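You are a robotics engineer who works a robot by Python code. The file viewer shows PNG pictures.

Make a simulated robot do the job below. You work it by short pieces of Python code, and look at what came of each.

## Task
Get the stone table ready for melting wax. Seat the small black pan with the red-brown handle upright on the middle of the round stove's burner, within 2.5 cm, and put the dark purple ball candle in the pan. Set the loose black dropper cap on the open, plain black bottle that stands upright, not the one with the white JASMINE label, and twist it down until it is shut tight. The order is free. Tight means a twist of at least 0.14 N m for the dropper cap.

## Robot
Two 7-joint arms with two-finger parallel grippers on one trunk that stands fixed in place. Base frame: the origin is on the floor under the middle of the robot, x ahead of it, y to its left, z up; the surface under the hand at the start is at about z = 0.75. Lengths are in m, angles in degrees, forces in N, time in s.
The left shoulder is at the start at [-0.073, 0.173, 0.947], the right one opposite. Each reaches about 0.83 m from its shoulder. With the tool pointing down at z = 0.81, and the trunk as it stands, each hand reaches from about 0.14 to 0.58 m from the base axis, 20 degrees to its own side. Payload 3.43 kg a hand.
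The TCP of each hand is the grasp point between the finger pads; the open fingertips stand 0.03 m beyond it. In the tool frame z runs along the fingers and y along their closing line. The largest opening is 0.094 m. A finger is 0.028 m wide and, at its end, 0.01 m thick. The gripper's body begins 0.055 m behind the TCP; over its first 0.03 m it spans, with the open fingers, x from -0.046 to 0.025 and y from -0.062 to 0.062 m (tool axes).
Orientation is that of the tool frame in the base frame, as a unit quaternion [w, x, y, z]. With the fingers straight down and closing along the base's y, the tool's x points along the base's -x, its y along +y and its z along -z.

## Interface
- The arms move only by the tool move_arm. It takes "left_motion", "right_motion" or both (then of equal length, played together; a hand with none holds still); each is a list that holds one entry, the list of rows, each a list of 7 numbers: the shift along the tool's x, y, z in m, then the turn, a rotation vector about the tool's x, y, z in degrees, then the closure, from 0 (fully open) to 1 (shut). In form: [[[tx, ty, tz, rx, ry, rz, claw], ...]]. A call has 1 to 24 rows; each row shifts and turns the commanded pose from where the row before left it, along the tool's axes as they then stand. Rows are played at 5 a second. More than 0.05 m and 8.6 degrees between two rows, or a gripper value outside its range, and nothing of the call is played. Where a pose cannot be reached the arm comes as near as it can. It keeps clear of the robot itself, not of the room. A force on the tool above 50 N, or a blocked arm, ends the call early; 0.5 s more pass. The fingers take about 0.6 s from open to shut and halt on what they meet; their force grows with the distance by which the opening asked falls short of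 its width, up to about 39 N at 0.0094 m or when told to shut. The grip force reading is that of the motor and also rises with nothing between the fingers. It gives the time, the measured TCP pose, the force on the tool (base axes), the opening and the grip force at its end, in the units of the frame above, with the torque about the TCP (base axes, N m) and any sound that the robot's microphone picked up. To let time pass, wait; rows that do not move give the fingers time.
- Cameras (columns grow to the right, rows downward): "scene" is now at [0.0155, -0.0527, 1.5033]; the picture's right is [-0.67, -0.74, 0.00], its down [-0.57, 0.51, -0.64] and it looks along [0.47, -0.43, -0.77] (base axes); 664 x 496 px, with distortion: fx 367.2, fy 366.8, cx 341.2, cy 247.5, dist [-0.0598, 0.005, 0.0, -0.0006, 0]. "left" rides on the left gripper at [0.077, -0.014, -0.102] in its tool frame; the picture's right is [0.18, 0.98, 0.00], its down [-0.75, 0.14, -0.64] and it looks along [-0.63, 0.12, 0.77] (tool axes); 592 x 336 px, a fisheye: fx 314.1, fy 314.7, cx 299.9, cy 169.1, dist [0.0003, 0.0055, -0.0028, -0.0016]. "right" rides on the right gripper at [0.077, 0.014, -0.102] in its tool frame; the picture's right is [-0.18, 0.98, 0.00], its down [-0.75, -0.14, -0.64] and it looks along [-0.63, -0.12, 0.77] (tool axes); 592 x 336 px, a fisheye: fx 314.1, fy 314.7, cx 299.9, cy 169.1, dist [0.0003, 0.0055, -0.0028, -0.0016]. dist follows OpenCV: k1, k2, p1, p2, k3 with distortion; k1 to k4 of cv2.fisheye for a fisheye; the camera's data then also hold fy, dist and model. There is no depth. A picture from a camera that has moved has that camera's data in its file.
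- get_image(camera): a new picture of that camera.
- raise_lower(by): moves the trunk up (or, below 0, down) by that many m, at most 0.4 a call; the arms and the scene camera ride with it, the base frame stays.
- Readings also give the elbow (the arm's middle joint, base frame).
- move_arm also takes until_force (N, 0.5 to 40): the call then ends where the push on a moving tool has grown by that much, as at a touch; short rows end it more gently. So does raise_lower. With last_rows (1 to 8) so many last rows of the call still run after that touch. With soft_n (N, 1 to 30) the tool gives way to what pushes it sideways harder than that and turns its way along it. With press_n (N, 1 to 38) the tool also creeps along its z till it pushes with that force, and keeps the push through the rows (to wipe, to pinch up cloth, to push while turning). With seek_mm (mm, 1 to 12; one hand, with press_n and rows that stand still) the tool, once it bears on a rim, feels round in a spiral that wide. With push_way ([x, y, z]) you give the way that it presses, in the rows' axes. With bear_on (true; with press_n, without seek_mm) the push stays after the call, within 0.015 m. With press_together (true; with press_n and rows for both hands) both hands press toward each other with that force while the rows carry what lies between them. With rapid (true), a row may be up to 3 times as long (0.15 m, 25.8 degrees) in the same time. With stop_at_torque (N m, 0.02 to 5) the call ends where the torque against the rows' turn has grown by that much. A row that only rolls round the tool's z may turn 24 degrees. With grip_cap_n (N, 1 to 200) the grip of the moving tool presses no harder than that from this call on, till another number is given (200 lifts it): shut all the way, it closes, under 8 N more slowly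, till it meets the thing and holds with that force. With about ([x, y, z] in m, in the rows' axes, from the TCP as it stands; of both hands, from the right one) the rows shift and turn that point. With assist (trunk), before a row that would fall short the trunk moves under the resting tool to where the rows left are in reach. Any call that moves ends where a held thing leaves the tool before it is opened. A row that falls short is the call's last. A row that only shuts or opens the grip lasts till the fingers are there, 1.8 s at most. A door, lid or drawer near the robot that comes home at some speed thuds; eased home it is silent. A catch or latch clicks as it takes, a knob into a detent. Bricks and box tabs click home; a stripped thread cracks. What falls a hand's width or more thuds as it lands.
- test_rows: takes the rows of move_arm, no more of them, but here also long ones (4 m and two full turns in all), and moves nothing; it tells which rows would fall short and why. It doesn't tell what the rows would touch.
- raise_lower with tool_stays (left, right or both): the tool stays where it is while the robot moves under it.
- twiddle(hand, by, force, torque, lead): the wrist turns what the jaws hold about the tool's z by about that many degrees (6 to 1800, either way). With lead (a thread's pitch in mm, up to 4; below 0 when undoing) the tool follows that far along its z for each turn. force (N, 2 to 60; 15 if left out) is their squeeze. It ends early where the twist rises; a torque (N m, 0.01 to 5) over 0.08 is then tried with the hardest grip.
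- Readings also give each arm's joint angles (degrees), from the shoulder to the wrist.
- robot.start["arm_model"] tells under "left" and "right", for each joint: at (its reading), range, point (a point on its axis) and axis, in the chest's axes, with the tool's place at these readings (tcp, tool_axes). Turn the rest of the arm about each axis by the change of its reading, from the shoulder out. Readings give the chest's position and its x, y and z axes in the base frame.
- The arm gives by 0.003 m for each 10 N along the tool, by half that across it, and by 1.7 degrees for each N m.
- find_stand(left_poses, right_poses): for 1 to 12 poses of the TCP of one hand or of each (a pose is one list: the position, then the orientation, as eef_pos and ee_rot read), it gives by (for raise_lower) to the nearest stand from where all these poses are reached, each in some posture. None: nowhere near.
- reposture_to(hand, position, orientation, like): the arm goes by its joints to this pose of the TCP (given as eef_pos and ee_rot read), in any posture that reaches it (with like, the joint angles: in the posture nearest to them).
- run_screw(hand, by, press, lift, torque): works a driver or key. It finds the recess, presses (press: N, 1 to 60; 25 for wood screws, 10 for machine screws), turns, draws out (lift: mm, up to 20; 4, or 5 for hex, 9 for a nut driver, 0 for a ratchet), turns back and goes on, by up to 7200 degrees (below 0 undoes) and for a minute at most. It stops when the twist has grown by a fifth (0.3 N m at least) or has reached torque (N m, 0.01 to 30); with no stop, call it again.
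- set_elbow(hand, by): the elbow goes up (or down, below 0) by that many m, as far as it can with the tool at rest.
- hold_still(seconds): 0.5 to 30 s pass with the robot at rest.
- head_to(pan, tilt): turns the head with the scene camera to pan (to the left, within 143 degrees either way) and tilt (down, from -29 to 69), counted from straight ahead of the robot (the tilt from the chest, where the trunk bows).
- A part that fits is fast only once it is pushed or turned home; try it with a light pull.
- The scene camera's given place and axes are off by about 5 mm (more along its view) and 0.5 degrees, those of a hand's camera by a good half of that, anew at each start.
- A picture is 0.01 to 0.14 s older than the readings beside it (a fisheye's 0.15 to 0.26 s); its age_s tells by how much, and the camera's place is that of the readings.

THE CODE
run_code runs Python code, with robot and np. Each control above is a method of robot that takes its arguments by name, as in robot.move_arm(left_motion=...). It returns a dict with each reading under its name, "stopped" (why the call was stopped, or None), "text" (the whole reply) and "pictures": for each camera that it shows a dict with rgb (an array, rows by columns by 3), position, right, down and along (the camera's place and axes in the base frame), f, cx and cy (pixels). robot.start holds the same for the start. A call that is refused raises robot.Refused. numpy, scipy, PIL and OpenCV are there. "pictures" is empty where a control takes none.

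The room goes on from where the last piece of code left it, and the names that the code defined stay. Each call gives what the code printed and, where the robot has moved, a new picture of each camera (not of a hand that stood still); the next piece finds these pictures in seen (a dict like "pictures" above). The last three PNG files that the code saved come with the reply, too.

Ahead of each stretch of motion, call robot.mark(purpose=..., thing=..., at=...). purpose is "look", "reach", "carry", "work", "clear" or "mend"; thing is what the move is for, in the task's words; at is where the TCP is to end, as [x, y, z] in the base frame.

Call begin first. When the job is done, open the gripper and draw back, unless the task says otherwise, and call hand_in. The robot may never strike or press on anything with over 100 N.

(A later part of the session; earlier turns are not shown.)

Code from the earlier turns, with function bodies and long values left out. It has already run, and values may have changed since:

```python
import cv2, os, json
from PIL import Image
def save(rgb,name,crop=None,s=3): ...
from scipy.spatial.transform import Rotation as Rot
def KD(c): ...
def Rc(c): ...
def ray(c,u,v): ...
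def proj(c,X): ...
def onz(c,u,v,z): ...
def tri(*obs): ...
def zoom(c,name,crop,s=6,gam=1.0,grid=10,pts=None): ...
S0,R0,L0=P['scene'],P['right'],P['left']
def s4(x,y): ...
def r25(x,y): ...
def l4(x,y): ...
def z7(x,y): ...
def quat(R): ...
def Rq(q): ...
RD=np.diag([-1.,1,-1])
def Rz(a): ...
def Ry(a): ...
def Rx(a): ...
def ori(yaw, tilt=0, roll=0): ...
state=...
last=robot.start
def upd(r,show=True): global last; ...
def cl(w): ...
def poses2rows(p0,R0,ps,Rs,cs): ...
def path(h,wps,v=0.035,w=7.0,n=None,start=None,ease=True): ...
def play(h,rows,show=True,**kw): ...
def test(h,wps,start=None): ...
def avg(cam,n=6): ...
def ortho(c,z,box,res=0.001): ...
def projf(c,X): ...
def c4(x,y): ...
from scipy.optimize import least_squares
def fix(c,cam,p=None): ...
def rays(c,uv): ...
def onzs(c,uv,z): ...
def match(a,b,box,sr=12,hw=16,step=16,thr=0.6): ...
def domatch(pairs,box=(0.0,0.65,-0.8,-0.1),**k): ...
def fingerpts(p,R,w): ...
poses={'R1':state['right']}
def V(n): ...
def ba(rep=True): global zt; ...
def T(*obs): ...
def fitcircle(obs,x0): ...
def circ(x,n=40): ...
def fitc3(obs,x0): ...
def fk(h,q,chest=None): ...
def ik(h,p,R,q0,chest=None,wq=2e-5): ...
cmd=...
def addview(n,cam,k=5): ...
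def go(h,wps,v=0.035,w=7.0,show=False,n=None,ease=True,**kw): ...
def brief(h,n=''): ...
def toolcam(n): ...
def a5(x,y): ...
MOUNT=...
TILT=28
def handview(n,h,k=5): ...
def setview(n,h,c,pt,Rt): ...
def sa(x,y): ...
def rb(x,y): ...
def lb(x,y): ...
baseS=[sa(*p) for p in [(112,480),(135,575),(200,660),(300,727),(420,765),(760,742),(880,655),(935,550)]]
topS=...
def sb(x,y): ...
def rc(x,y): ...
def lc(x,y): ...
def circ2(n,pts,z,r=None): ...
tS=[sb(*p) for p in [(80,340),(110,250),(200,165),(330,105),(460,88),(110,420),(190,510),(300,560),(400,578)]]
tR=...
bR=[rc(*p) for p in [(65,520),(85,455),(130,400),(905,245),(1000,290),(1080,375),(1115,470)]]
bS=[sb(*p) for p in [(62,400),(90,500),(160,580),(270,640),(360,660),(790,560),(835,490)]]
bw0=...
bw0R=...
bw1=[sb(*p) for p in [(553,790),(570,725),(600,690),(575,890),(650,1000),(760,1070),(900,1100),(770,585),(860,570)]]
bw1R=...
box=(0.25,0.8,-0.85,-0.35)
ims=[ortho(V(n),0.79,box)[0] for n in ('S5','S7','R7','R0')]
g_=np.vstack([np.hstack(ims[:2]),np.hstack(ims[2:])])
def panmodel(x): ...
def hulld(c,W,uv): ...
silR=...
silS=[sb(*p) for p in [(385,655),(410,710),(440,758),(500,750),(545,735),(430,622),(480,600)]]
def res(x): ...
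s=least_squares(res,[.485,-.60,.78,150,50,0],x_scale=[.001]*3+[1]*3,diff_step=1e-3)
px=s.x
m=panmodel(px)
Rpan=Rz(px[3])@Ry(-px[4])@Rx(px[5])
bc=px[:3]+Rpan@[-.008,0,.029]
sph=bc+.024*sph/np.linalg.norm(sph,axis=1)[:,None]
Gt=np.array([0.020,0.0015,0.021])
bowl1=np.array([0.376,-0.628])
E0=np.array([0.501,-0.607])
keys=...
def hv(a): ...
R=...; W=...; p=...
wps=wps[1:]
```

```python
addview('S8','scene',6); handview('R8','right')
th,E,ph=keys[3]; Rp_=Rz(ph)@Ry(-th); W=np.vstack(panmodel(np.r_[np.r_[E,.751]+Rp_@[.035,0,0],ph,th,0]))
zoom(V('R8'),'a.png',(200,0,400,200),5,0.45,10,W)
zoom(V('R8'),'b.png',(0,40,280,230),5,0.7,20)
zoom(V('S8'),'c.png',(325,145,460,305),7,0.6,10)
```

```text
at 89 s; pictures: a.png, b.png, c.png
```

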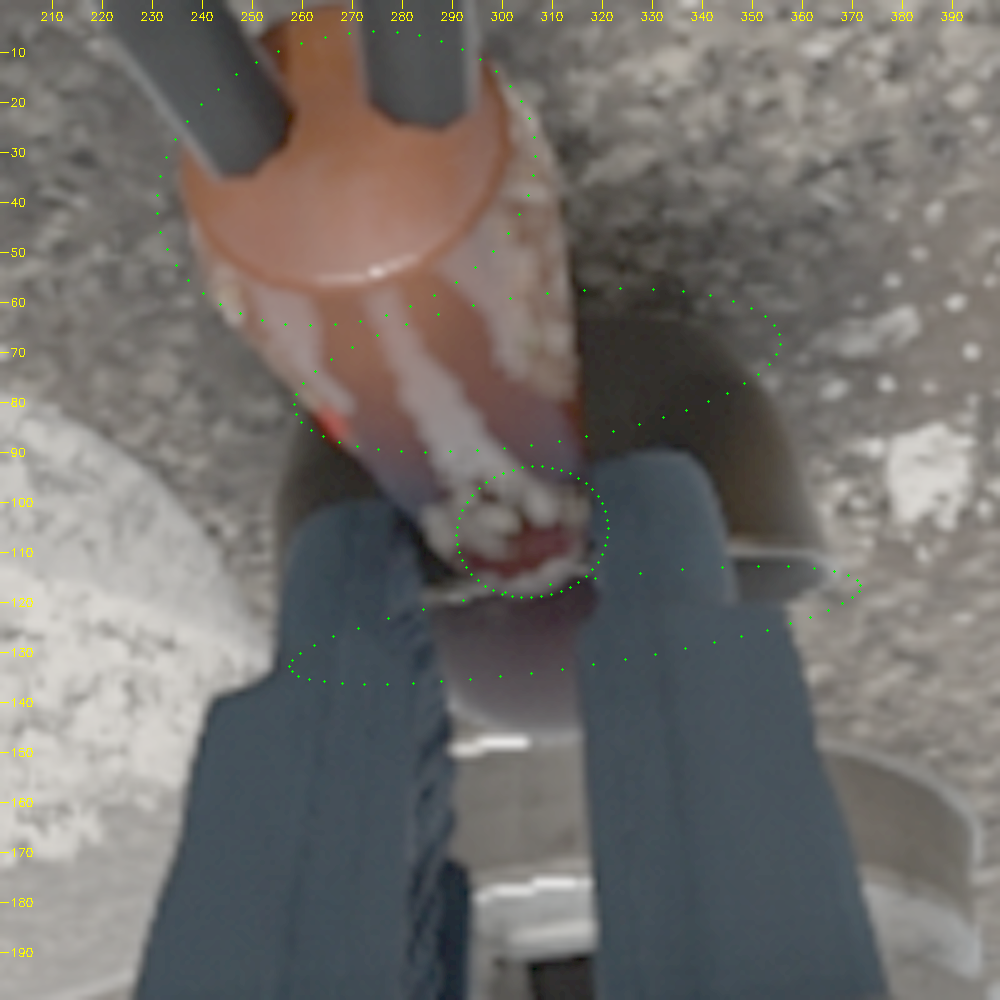

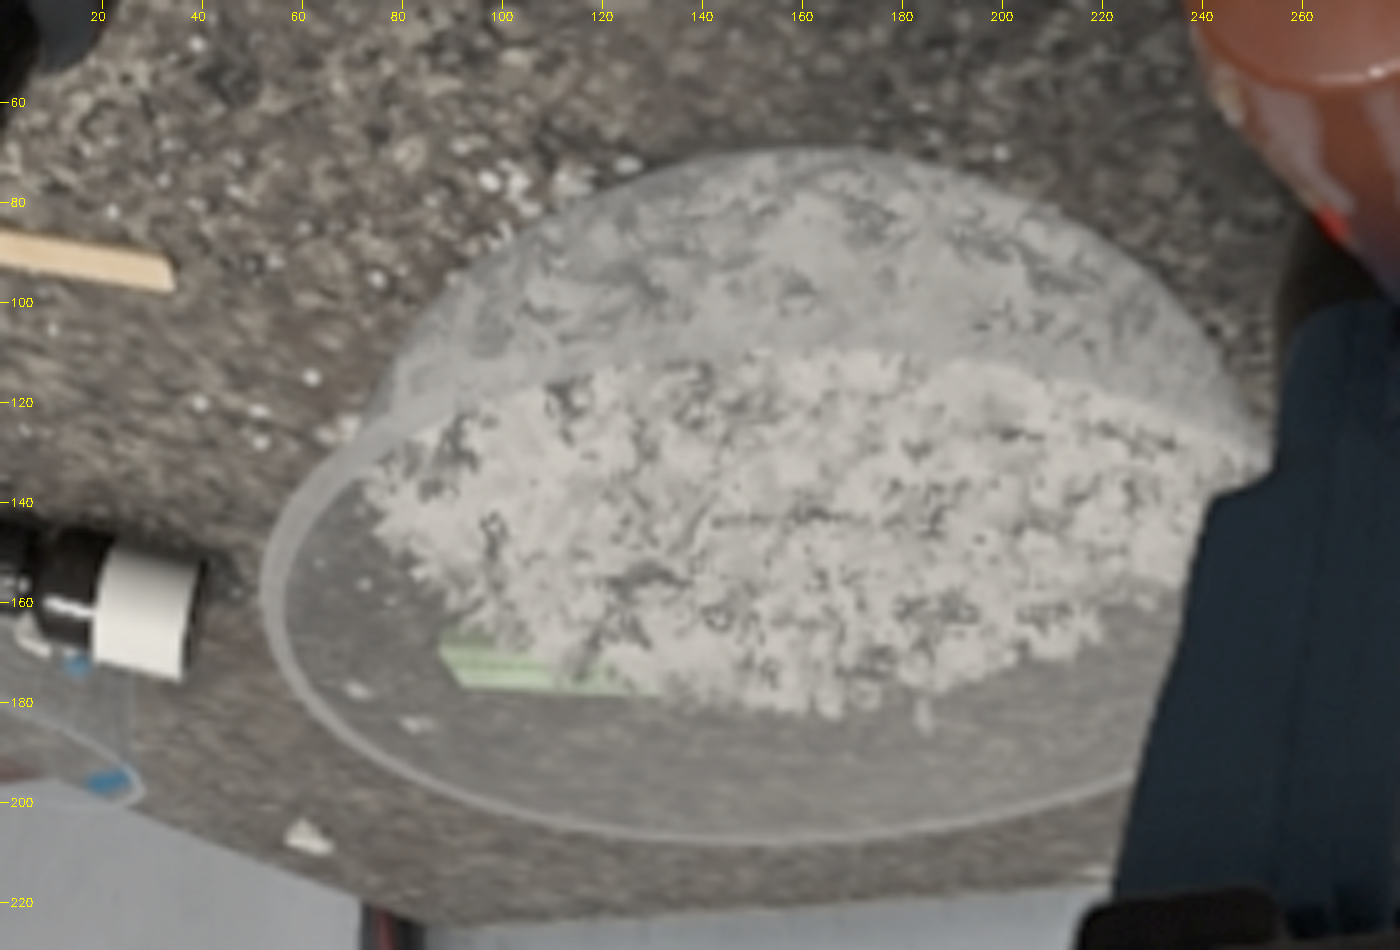

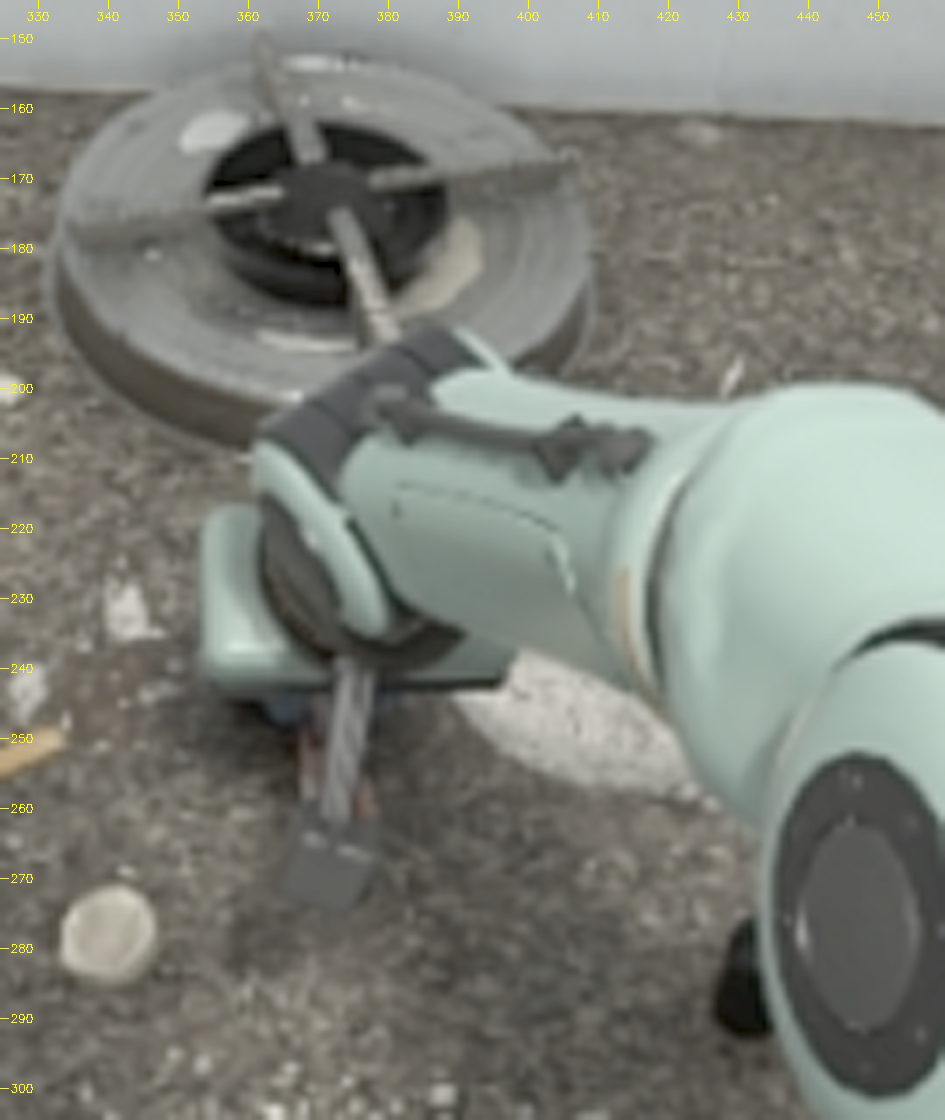

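```python
def panhold(th,E,ph):
    t=np.radians(th); G=np.r_[E+hv(ph)*(0.12*np.cos(t)-0.035*np.sin(t)),0.751+0.12*np.sin(t)+0.035*np.cos(t)]
    R=ori(ph-180,TILT); return (G-R@Gt,R,1)
park=np.array([0.292,-0.385]); PH=135
wps=[panhold(8,E0+[-0.052,0.083],138),panhold(2,np.array([0.385,-0.468])-.035*hv(137),137),panhold(1.5,park-.035*hv(PH),PH)]
print(test('right',wps+[(np.r_[park+0.013*hv(PH),0.808],ori(PH-180,45),0)]))
for T_ in (35,45):
    print(ik('right',np.r_[park+0.013*hv(PH),0.808],ori(PH-180,T_),np.array(last['right_joint angles'])))
robot.mark(purpose='mend',thing='small black pan: lay it flat and slide it back',at=list(wps[-1][0]))
r=go('right',wps,v=0.014,w=3)
```

```text
every row is in reach
(array([  17.7059,    4.3537,   -0.1822,  136.0996, -114.1874,   28.5593,
        127.0871]), np.float64(9.93702418367448e-05))
(array([  22.7325,    6.8795,    6.0462,  141.6187, -134.0525,   41.6686,
        147.2142]), np.float64(8.553097904313578e-05))
right 20 t 96.2 pos [ 0.2382 -0.3322  0.8171] err [ 1.1723 -0.051   0.0394] [-0.13 -0.38  0.17] F [0.1, -0.9, -0.3] T [-0.03, -0.08, 0.0] w 0.0164 gf 38.6 q [-11.5, -3.5, -24.0, 143.5, -96.7, 29.4, 113.9]
at 97 s; pictures: scene, right
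```

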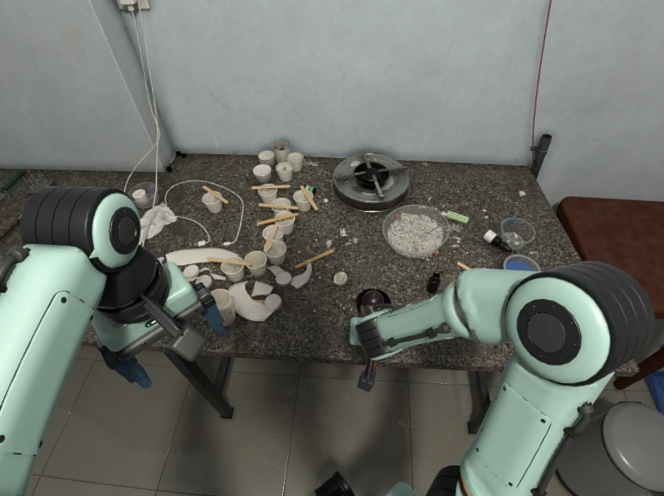

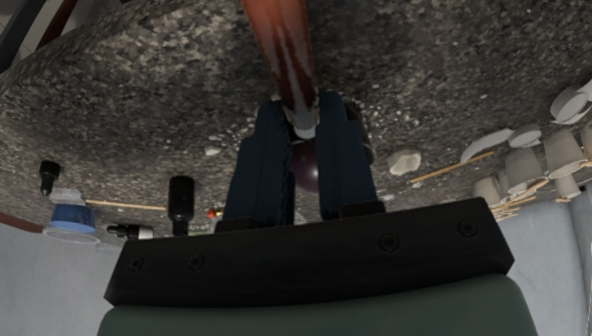

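```python
addview('S9','scene',6); handview('R9','right')
zoom(V('S9'),'a.png',(370,190,470,300),10,0.8,10)
zoom(V('R9'),'b.png',(20,140,250,250),6,0.5,10)
zoom(V('S0'),'c.png',(340,200,460,300),10,0.8,10)
```

```text
at 105 s; pictures: a.png, b.png, c.png
```

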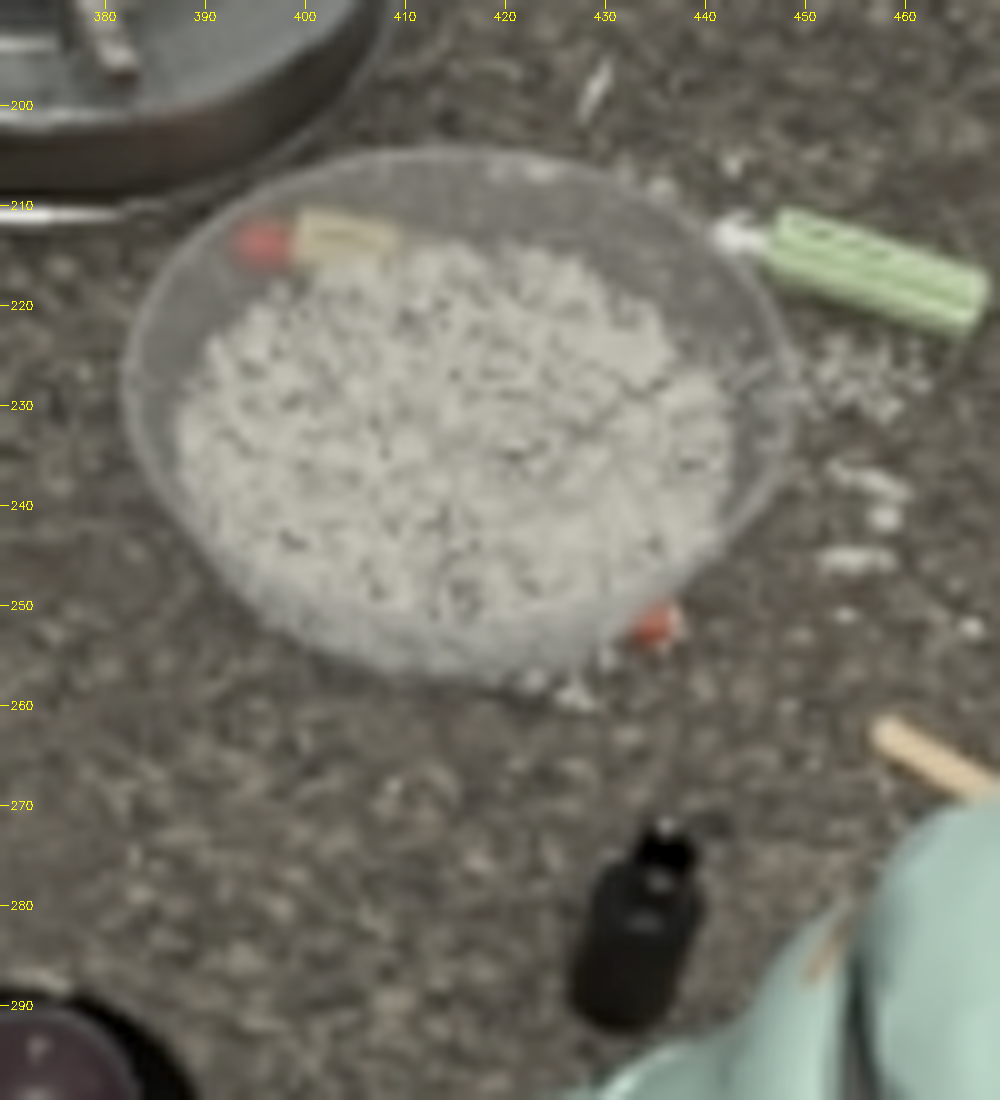

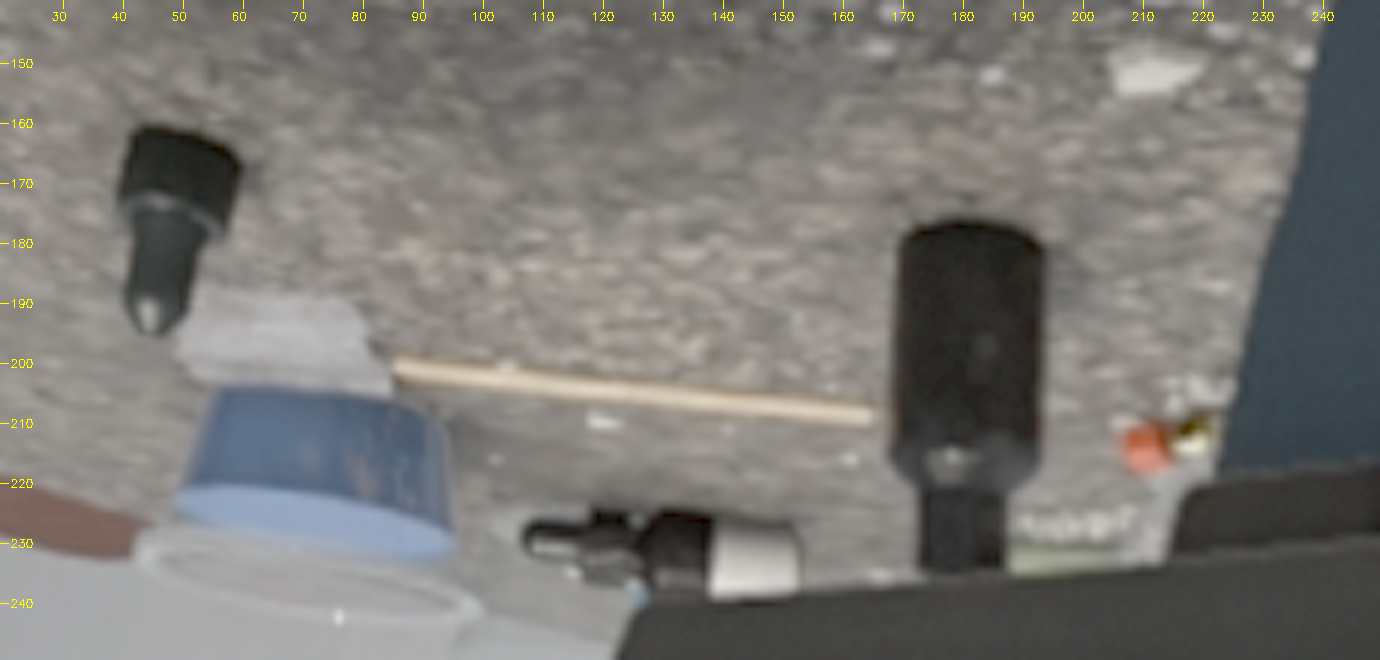

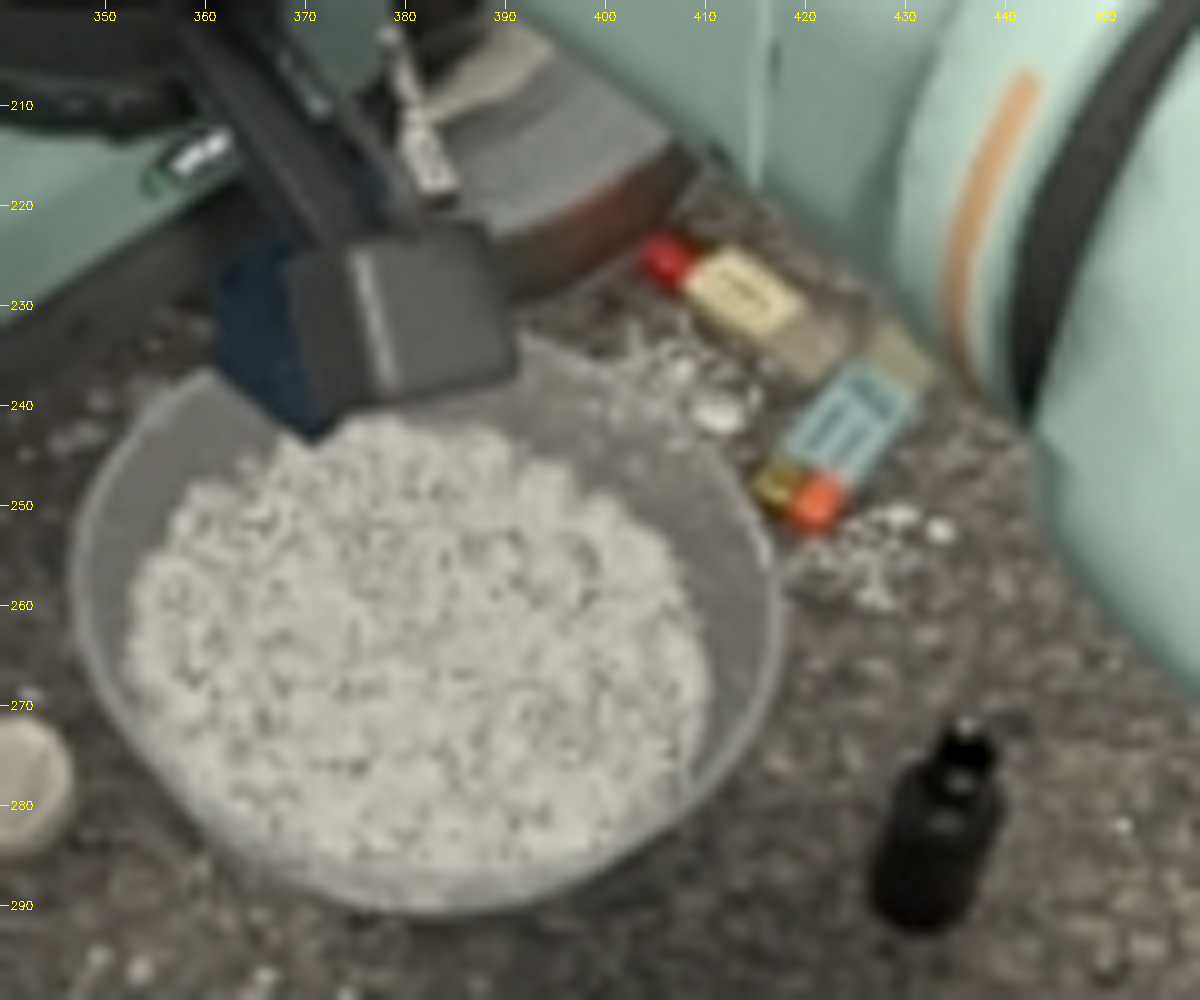

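```python
def s9(x,y): return (370+x/10-.5,190+y/10-.5)
def s0c(x,y): return (340+x/10-.5,200+y/10-.5)
domatch([('R8','S0'),('R8','S9'),('R8','R0'),('R9','S0'),('R9','S5')],box=(0.0,0.7,-0.8,-0.2),sr=6,thr=.55); ba(False)
b9=[s9(*p) for p in [(123,380),(160,260),(260,180),(430,145),(600,172),(730,255),(797,390),(770,490),(690,572),(170,490)]]
b8=[(x/5-.5,40+y/5-.5) for x,y in [(262,590),(290,690),(400,775),(600,832),(800,843),(1000,815),(1130,778),(300,490),(400,412)]]
nb=fitc3([('S9',b9),('R8',b8)],[.38,-.62,.81,.09,0,0]); print('new',nb)
b0=[s0c(*p) for p in [(70,590),(100,465),(200,372),(530,338),(680,415),(760,520),(783,610),(750,730),(680,810),(110,720)]]
b1=[(u,v) for u,v in bw0R]
b3=[(457,20),(440,50),(429,85),(423,125),(424,165),(440,196),(475,208),(510,203),(545,188),(575,165)]
ob=fitc3([('S0',b0),('R0',b1)],[.36,-.49,.80,.09,0,0]); print('old',ob)
zoom(V('R3'),'b.png',(400,0,592,230),4,0.7,20,circ(ob))
def patch(n,c,z,r=0.09,res=0.001):
    im=ortho(V(n),z,(c[0]-r,c[0]+r,c[1]-r,c[1]+r),res)[0]; return im
A=patch('S0',ob[:2],.783);B=patch('S9',nb[:2],.793);C=patch('R0',ob[:2],.783)
def hp(im):
    g=im.astype(np.float32).mean(2); return cv2.GaussianBlur(g,(0,0),1)-cv2.GaussianBlur(g,(0,0),5)
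for nm,Q in (('S0',A),('R0',C)):
    best=[]
    for a in range(-180,180,2):
        Mr=cv2.getRotationMatrix2D((90,90),a,1); t=cv2.warpAffine(hp(Q),Mr,(180,180))[52:128,52:128]
        r=cv2.matchTemplate(hp(B)[35:145,35:145],t,cv2.TM_CCOEFF_NORMED); best.append((round(float(r.max()),3),a,np.unravel_index(r.argmax(),r.shape)))
    print(nm,sorted(best)[::-1][:5])
Image.fromarray(cv2.resize(np.hstack([A[:180,:180],C[:180,:180],B[:180,:180]]),None,fx=2.5,fy=2.5)).save('a.png')
print('lighters old',onz(V('S0'),*s0c(668,260),.76),onz(V('S0'),*s0c(840,355),.76),onz(V('S0'),*s0c(815,503),.76),onz(V('S0'),*s0c(905,345),.76))
print('lighters new',onz(V('S9'),*s9(265,243),.76),onz(V('S9'),*s9(400,242),.76),onz(V('S9'),*s9(655,625),.76))
```

```text
R8 S0 50; R8 S9 143; R8 R0 118; R9 S0 191; R9 S5 129; 
{'scene': array([-0.0085, -0.005 , -0.0001, -0.0021,  0.0015, -0.0099]), 'right': array([-0.0012, -0.0002, -0.0008,  0.0042, -0.0012, -0.0038]), 'left': array([-0.0036, -0.0006,  0.0042,  0.0017, -0.0013, -0.0034])} 0.751129291143072 [ 0.0008 -0.0009]
{'R0': array([ 0.0014,  0.0011,  0.0016,  0.0028, -0.0031,  0.0019]), 'R1': array([-0.0014,  0.0004,  0.0017,  0.003 , -0.0009, -0.0035]), 'L0': array([-0.0004, -0.0001,  0.0004,  0.0006, -0.0005, -0.0012]), 'R2': array([-0.0022,  0.0001,  0.0001,  0.0008, -0.0009,  0.0004]), 'R3': array([-0.0004, -0.0002, -0.0012, -0.0018,  0.0032, -0.0038]), 'R4': array([ 0.0002,  0.0005,  0.0003, -0.001 , -0.0011,  0.0007]), 'R5': array([-0.,  0.,  0., -0.,  0.,  0.]), 'R6': array([-0.,  0., -0., -0., -0.,  0.]), 'L6': array([ 0., -0.,  0.,  0.,  0., -0.]), 'R7': array([ 0.0007, -0.0001, -0.0028, -0.0046,  0.0022, -0.0012]), 'L7': array([ 0.,  0., -0., -0., -0.,  0.]), 'R8': array([ 0.    , -0.0008, -0.0013,  0.0008, -0.001 ,  0.003 ]), 'R9': array([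 0.0001,  0.0006,  0.001 , -0.0013,  0.0002,  0.0002])}
resid 0.001315381811718615
new [ 0.3734 -0.619   0.8159  0.0859 -0.071   0.0974]
resid 0.0008576726126472588
old [ 0.3625 -0.4874  0.808   0.0856 -0.0215 -0.0094]
S0 [(0.347, -52, (np.int64(24), np.int64(16))), (0.344, -54, (np.int64(23), np.int64(16))), (0.311, -56, (np.int64(23), np.int64(16))), (0.308, -50, (np.int64(24), np.int64(16))), (0.257, -58, (np.int64(22), np.int64(15)))]
R0 [(0.377, -54, (np.int64(23), np.int64(17))), (0.371, -52, (np.int64(23), np.int64(17))), (0.326, -56, (np.int64(22), np.int64(17))), (0.313, -50, (np.int64(23), np.int64(17))), (0.242, -48, (np.int64(22), np.int64(17)))]
lighters old [ 0.4214 -0.6502  0.76  ] [ 0.3666 -0.6594  0.76  ] [ 0.3369 -0.6142  0.76  ] [ 0.3572 -0.6757  0.76  ]
lighters new [ 0.4716 -0.6621  0.76  ] [ 0.4464 -0.6918  0.76  ] [ 0.3074 -0.6364  0.76  ]
at 105 s; pictures: b.png, a.png
```

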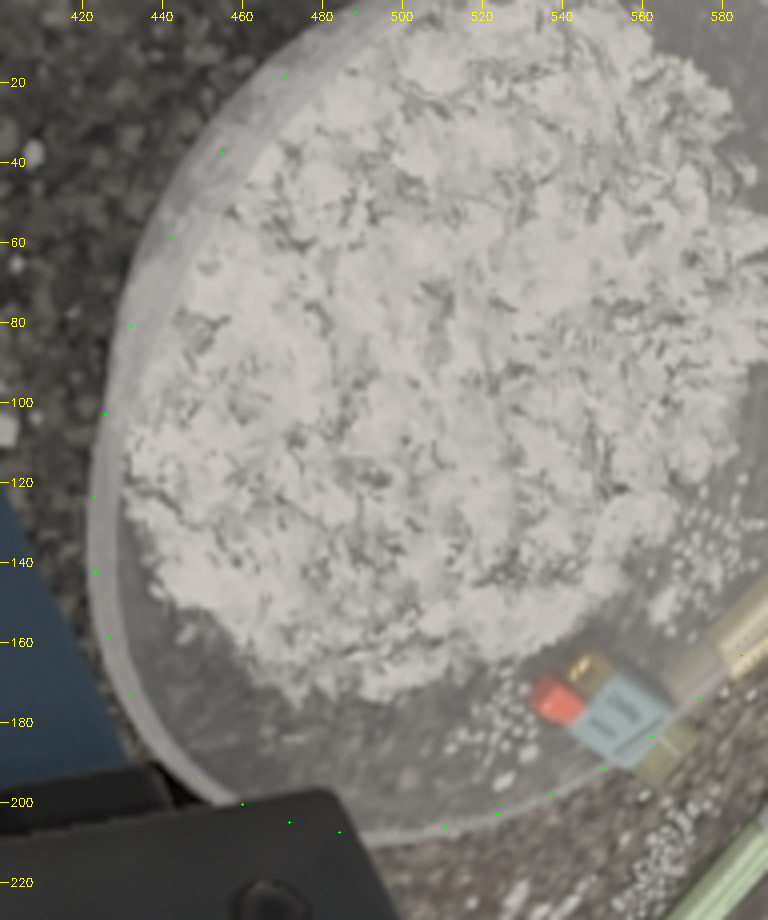

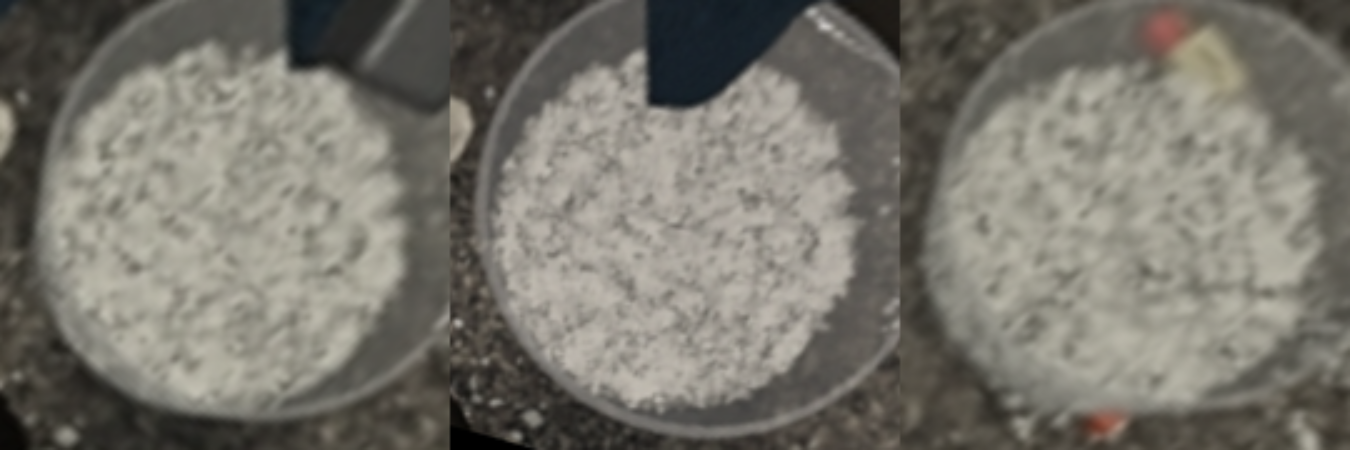

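```python
robot.mark(purpose='clear',thing='small black pan',at=[0.24,-0.33,0.92])
r=play('right',[[0,0,0,0,0,0,cl(0.04)]],show=False); brief('right')
r=upd(robot.raise_lower(by=0.105))
```

```text
right  t 106.3 pos [ 0.2382 -0.3317  0.817 ] err [ 1.1723  0.449  -0.0606] [-0.14 -0.04 -0.27] F [0.1, -0.7, 0.1] T [-0.01, -0.04, 0.01] w 0.0398 gf 0.2 q [-11.6, -3.4, -23.9, 143.4, -96.1, 29.7, 114.0]
time_s: 108.6
left_eef_pos: [0.2934, -0.0242, 1.2042]
left_ee_rot: [0.002, 0.0, 1.0, -0.001]
left_ft_force: [-0.2, 0.4, -0.4]
left_torque: [0.01, -0.03, 0.04]
left_grip_width: 0.094
left_grasp_force: 0.1
left_joint angles: [-42.9, 17.2, 5.5, 81.9, -18.2, 92.9, 48.5]
left_elbow: [0.0926, 0.1911, 1.3594]
right_eef_pos: [0.2726, -0.3323, 0.9422]
right_ee_rot: [0.248, 0.376, 0.889, -0.081]
right_ft_force: [-1.3, 0.3, -0.6]
right_torque: [-0.02, -0.05, 0.0]
right_grip_width: 0.0398
right_grasp_force: 0.1
right_joint angles: [-2.8, -3.4, -17.4, 146.5, -98.6, 28.9, 115.5]
right_elbow: [0.0136, -0.2915, 1.3521]
trunk travel left (down, up): [-0.33, 0.005]
chest position: [-0.0571, -0.0002, 1.0594]
chest axes: [[0.9971, 0.0, -0.0763], [0.0, 1.0, 0.0001], [0.0763, -0.0001, 0.9971]]
head pan, tilt: [-41.9, 50.4]
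the right hand was carried 0.035 m aside
at 109 s; pictures: scene, right, left
```

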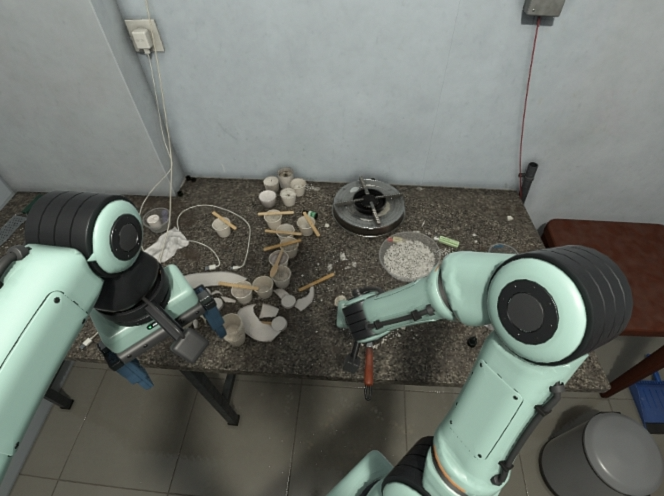

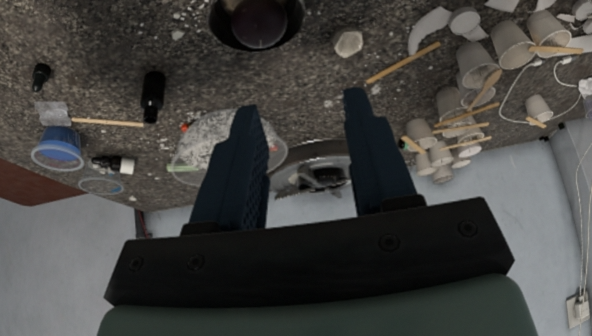

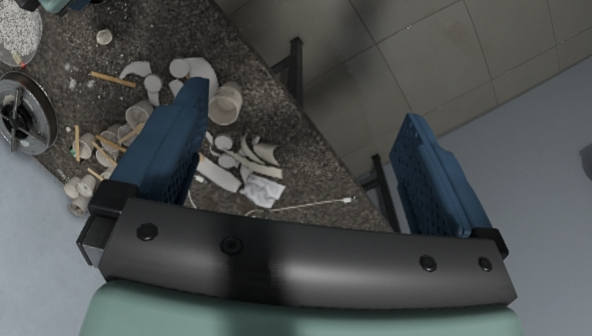

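```python
def resync(h):
    c=seen[h] if False else robot.get_image(camera=h)['pictures'][h]; mp,mR=MOUNT[h]
    Rt=Rot.from_matrix([state[h][1],Rc(c)@mR.T]).mean().as_matrix(); pf=fk(h,last[h+'_joint angles'])[0]
    cmd[h]=((state[h][0]+c['position']-Rt@mp+pf)/3,Rt); print(h,state[h][0],c['position']-Rt@mp,pf)
resync('right'); resync('left')
addview('S10','scene',4); handview('R10','right',3)
def bowlgrasp(ctr,Q,al,T_=25,depth=0.017):
    Rl=Q@Rz(al-90)@Rx(-22); R=Rl@Ry(-T_)@RD
    rimp=np.array(ctr)+Q@np.r_[hv(al)*0.0845,0]; tip=rimp+depth*(Rl@[0,0,-1.])
    return tip-0.03*R[:,2],R
Qn=Rot.from_rotvec([nb[4],nb[5],0]).as_matrix()
gb,Rb=bowlgrasp(nb[:3],Qn,35); gb2,Rb2=bowlgrasp([0.3625,-0.4874,0.808],np.eye(3),88)
print(gb,gb2)
q=np.array(last['right_joint angles'])
for nm,p_,R_ in [('bowl',gb,Rb),('bowl2',gb2,Rb2)]+[('stove%d'%t,np.array([.519,-.643,.82]),ori(-31,t)) for t in (35,40,45,50)]+[('pan%d'%t,np.array([.539,-.634,.861]),ori(-31,t)) for t in (35,40,45)]:
    qq,e=ik('right',p_,R_,np.array([20,30,0,60,-20,50,10.])); print(nm,qq.round(),round(e,4))
pre=gb-0.035*Rb[:,2]
wps=[([0.37,-0.46,0.925],Rot.from_matrix([cmd['right'][1],Rb]).mean().as_matrix(),cl(.036)),(pre,Rb,cl(.036))]
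print(test('right',wps+[(gb,Rb),(gb+[0,0,.04],Rb),(gb2+[0,0,.04],Rb2),(gb2,Rb2)]))
```

```text
right [ 0.2726 -0.3323  0.9422] [ 0.2754 -0.3286  0.9423] [ 0.2724 -0.333   0.9438]
left [ 0.2934 -0.0242  1.2042] [ 0.2966 -0.025   1.2036] [ 0.2932 -0.0241  1.2049]
[ 0.4389 -0.5576  0.8146] [ 0.3529 -0.3987  0.8174]
bowl [ 12.  57. -31.  65. -39.  44.  50.] 0.0
bowl2 [  56.   33.   33.  127. -130.   41.   80.] 0.0001
stove35 [ 44.  61.   8.  39. -16.  30.  -8.] 0.0
stove40 [ 46.  58.  10.  48. -19.  19.  -6.] 0.0
stove45 [ 47.  57.  10.  54. -23.  10.  -2.] 0.0
stove50 [ 47.  56.   9.  59. -27.   1.   2.] 0.0
pan35 [ 41.  60.   7.  34. -16.  36.  -6.] 0.0
pan40 [ 42.  56.   7.  45. -18.  24.  -4.] 0.0
pan45 [ 43.  54.   8.  52. -21.  15.  -1.] 0.0
every row is in reach
at 118 s; pictures: scene
```

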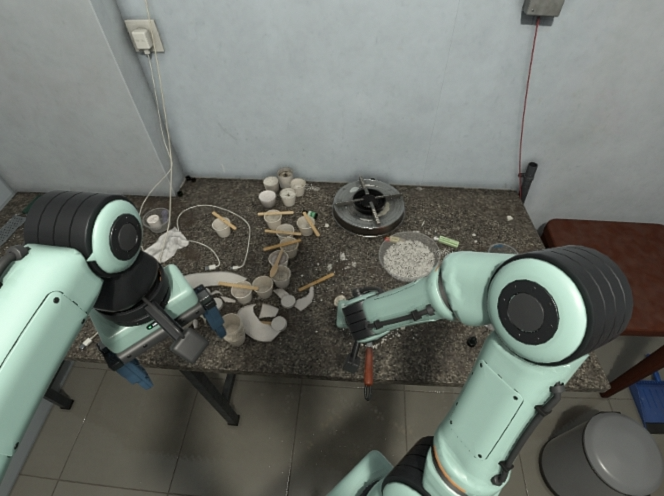

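```python
gb,Rb=bowlgrasp(nb[:3],Qn,35,15); gb2,Rb2=bowlgrasp([0.3625,-0.4874,0.808],np.eye(3),88,15)
pre=gb-0.035*Rb[:,2]
wps=[([0.37,-0.46,0.915],Rot.from_matrix([cmd['right'][1],Rb]).mean().as_matrix(),cl(.036)),(pre,Rb,cl(.036))]
t_=test('right',wps+[(gb,Rb),(gb+[0,0,.04],Rb),(gb2+[0,0,.04],Rb2),(gb2,Rb2)]); print(t_)
if t_.startswith('every'):
    robot.mark(purpose='mend',thing='wax bowl: take its rim',at=list(gb))
    r=go('right',wps,v=0.03,w=6)
    addview('S11','scene',3); handview('R11','right',3)
    domatch([('R11','S0'),('R11','R0'),('R11','S5'),('R10','S0')],box=(0.1,0.8,-0.85,-0.2),sr=6,thr=.55); ba(False)
    zoom(V('R11'),'a.png',(100,0,460,230),4,0.7,20,np.vstack([circ(nb,80),fingerpts(gb,Rb,0.004)]))
```

```text
every row is in reach
right 13 t 124.6 pos [ 0.4528 -0.5458  0.8478] err [ 2.2078 -1.5026  2.0221] [ 0.05 -0.27  0.15] F [0.0, -0.3, -0.3] T [0.02, 0.01, 0.02] w 0.0362 gf 0.1 q [20.1, 56.9, -14.0, 50.0, -40.4, 65.4, 42.2]
R11 S0 2; R11 R0 29; R11 S5 36; R10 S0 148; 
{'scene': array([-0.0083, -0.005 , -0.0013, -0.0022,  0.0015, -0.0088]), 'right': array([-0.0011, -0.0005, -0.0007,  0.0028, -0.0018, -0.0028]), 'left': array([-0.0032, -0.0004,  0.0038,  0.0015, -0.0015, -0.0027])} 0.7506921424453309 [ 0.0007 -0.0009]
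{'R0': array([ 0.0013,  0.0012,  0.0012,  0.0038, -0.0028,  0.0019]), 'R1': array([-0.0014,  0.0007,  0.0015,  0.0046, -0.0009, -0.0035]), 'L0': array([-0.0003, -0.    ,  0.0004,  0.0005, -0.0005, -0.0009]), 'R2': array([-0.0022,  0.0002,  0.0001,  0.0021, -0.0008,  0.0003]), 'R3': array([-0.0004, -0.    , -0.0012, -0.0008,  0.0029, -0.0041]), 'R4': array([ 0.0001,  0.0006,  0.0004, -0.0001, -0.0015,  0.0003]), 'R5': array([ 0., -0.,  0., -0.,  0.,  0.]), 'R6': array([ 0., -0., -0., -0.,  0., -0.]), 'L6': array([-0., -0., -0., -0.,  0.,  0.]), 'R7': array([ 0.0003,  0.    , -0.0028, -0.0034,  0.0018, -0.0016]), 'L7': array([-0.,  0., -0., -0.,  0.,  0.]), 'R8': array([-0.0002, -0.0007, -0.0014,  0.0021, -0.0014,  0.0026]), 'R9': array([-0.0001,  0.0005,  0.0005,  0.0001, -0.0001, -0.0003]), 'R10': array([ 0.0009, -0.0005,  0.0016, -0.0045, -0.0006,  0.    ]), 'R11': array([ 0.0001, -0.0005, -0.0005, -0.0074,  0.0016,  0.0025])}
at 128 s; pictures: scene, right, a.png
```

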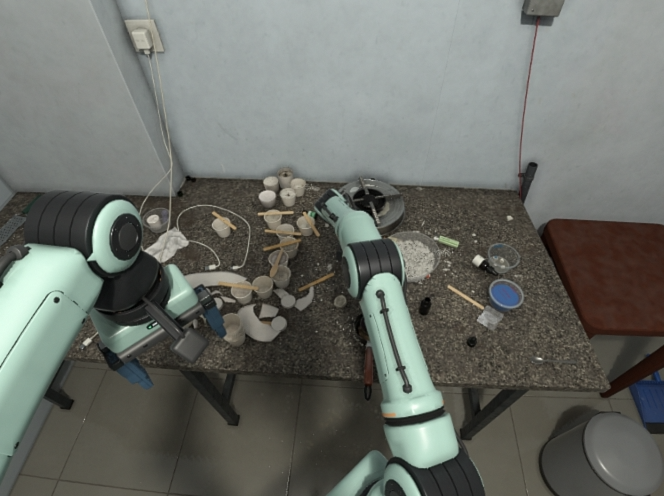

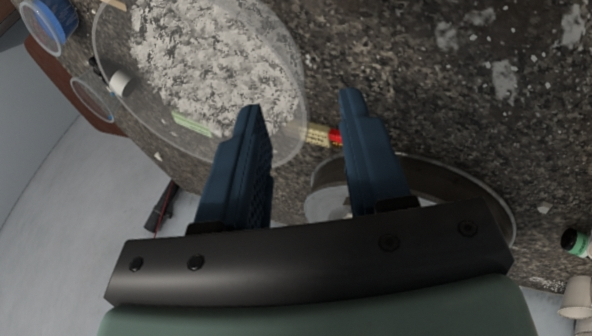

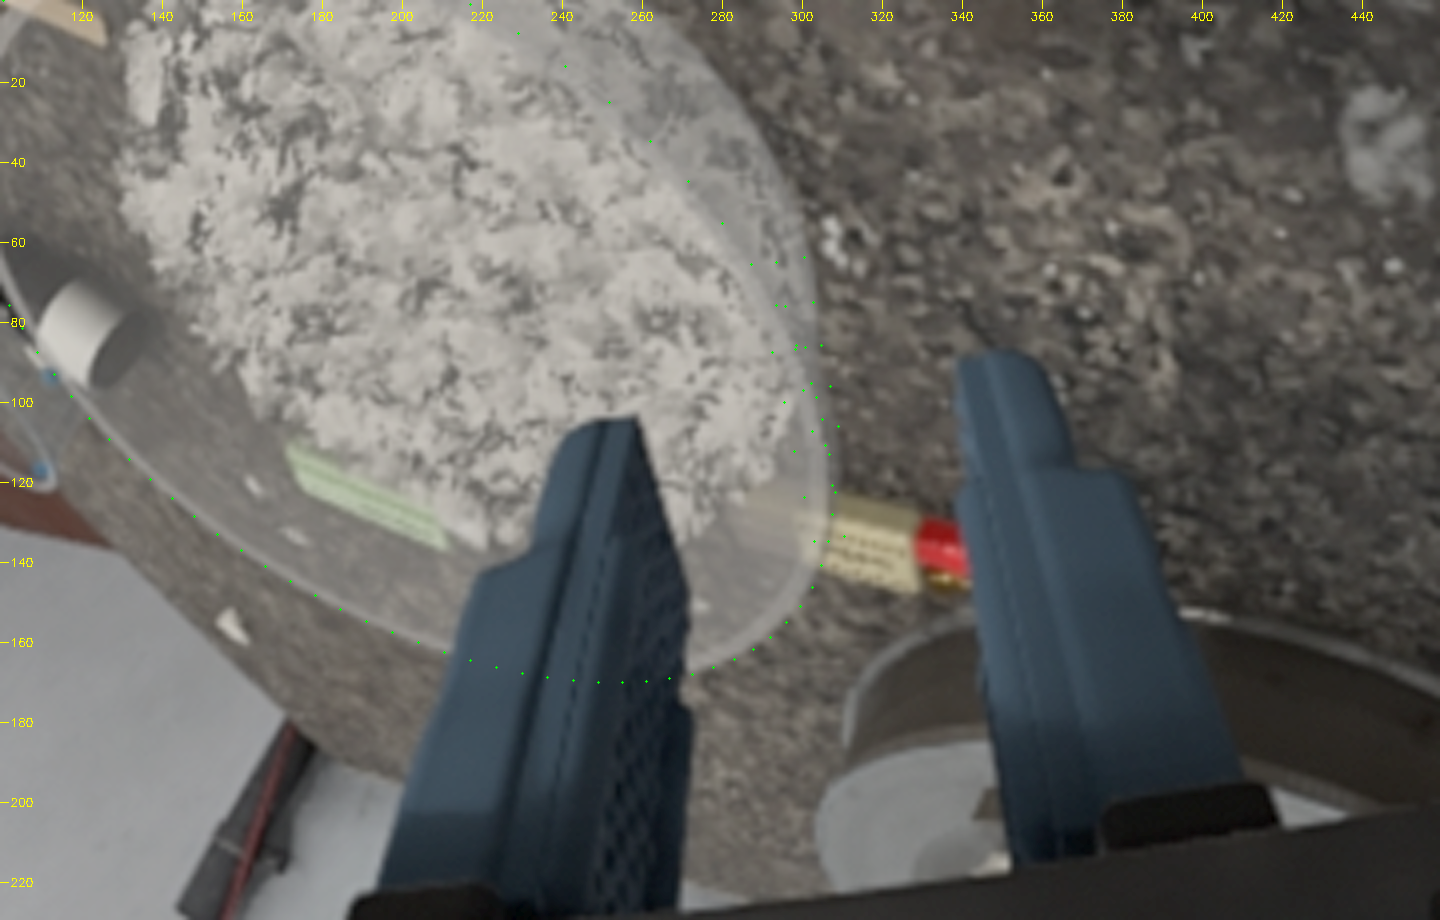

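```python
r=go('right',[(gb,Rb,cl(.026))],v=0.01,until_force=4)
print(r['stopped'])
if not r['stopped']:
    r=play('right',[[0,0,0,0,0,0,1]],show=False); brief('right')
```

```text
right 6 t 133.5 pos [ 0.445  -0.5611  0.8181] err [2.5579 0.0471 1.8968] [-0.44 -0.24  0.31] F [0.2, 0.2, 0.8] T [0.0, 0.02, 0.01] w 0.026 gf 0.1 q [22.6, 60.5, -14.5, 47.8, -40.5, 62.8, 41.9]
None
right  t 134.4 pos [ 0.4447 -0.5613  0.8183] err [ 2.2579 -0.1529  2.0968] [-0.44 -0.24  0.31] F [-0.2, -0.5, 0.8] T [0.04, 0.0, 0.0] w 0.0032 gf 38.7 q [22.6, 60.4, -14.5, 47.8, -40.5, 62.8, 41.8]
at 135 s; pictures: scene, right
```

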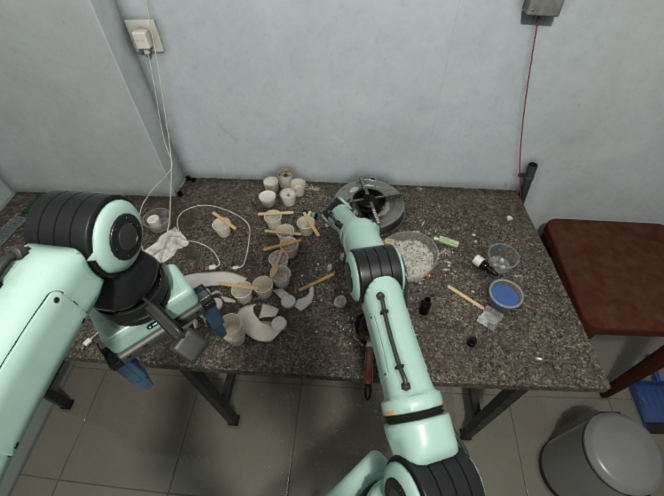

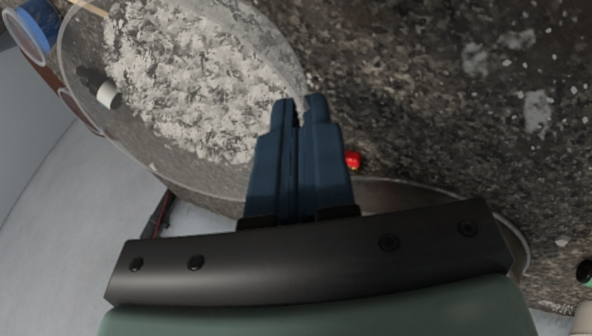

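```python
handview('R12','right',2)
gl,Rl_=bowlgrasp([nb[0],nb[1],0.842],np.eye(3),35,15)
robot.mark(purpose='mend',thing='wax bowl: lift it back to its place',at=list(gb2))
r=go('right',[(gl,Rl_,1)],v=0.01,w=2.5)
handview('R13','right',2); addview('S13','scene',3)
W=circ([nb[0],nb[1],0.842,.0858],80)
zoom(V('R13'),'a.png',(20,0,380,230),4,0.7,20,W)
zoom(V('S13'),'b.png',(360,210,480,320),8,0.7,10,W)
```

```text
right 6 t 140.6 pos [ 0.4447 -0.5614  0.8548] err [2.8146 0.1527 1.6944] [-0.21 -0.13  0.46] F [0.3, -0.3, -1.8] T [0.12, -0.13, 0.0] w 0.0031 gf 38.6 q [23.6, 52.0, -11.8, 54.8, -37.5, 59.2, 39.8]
at 143 s; pictures: scene, right, a.png, b.png
```

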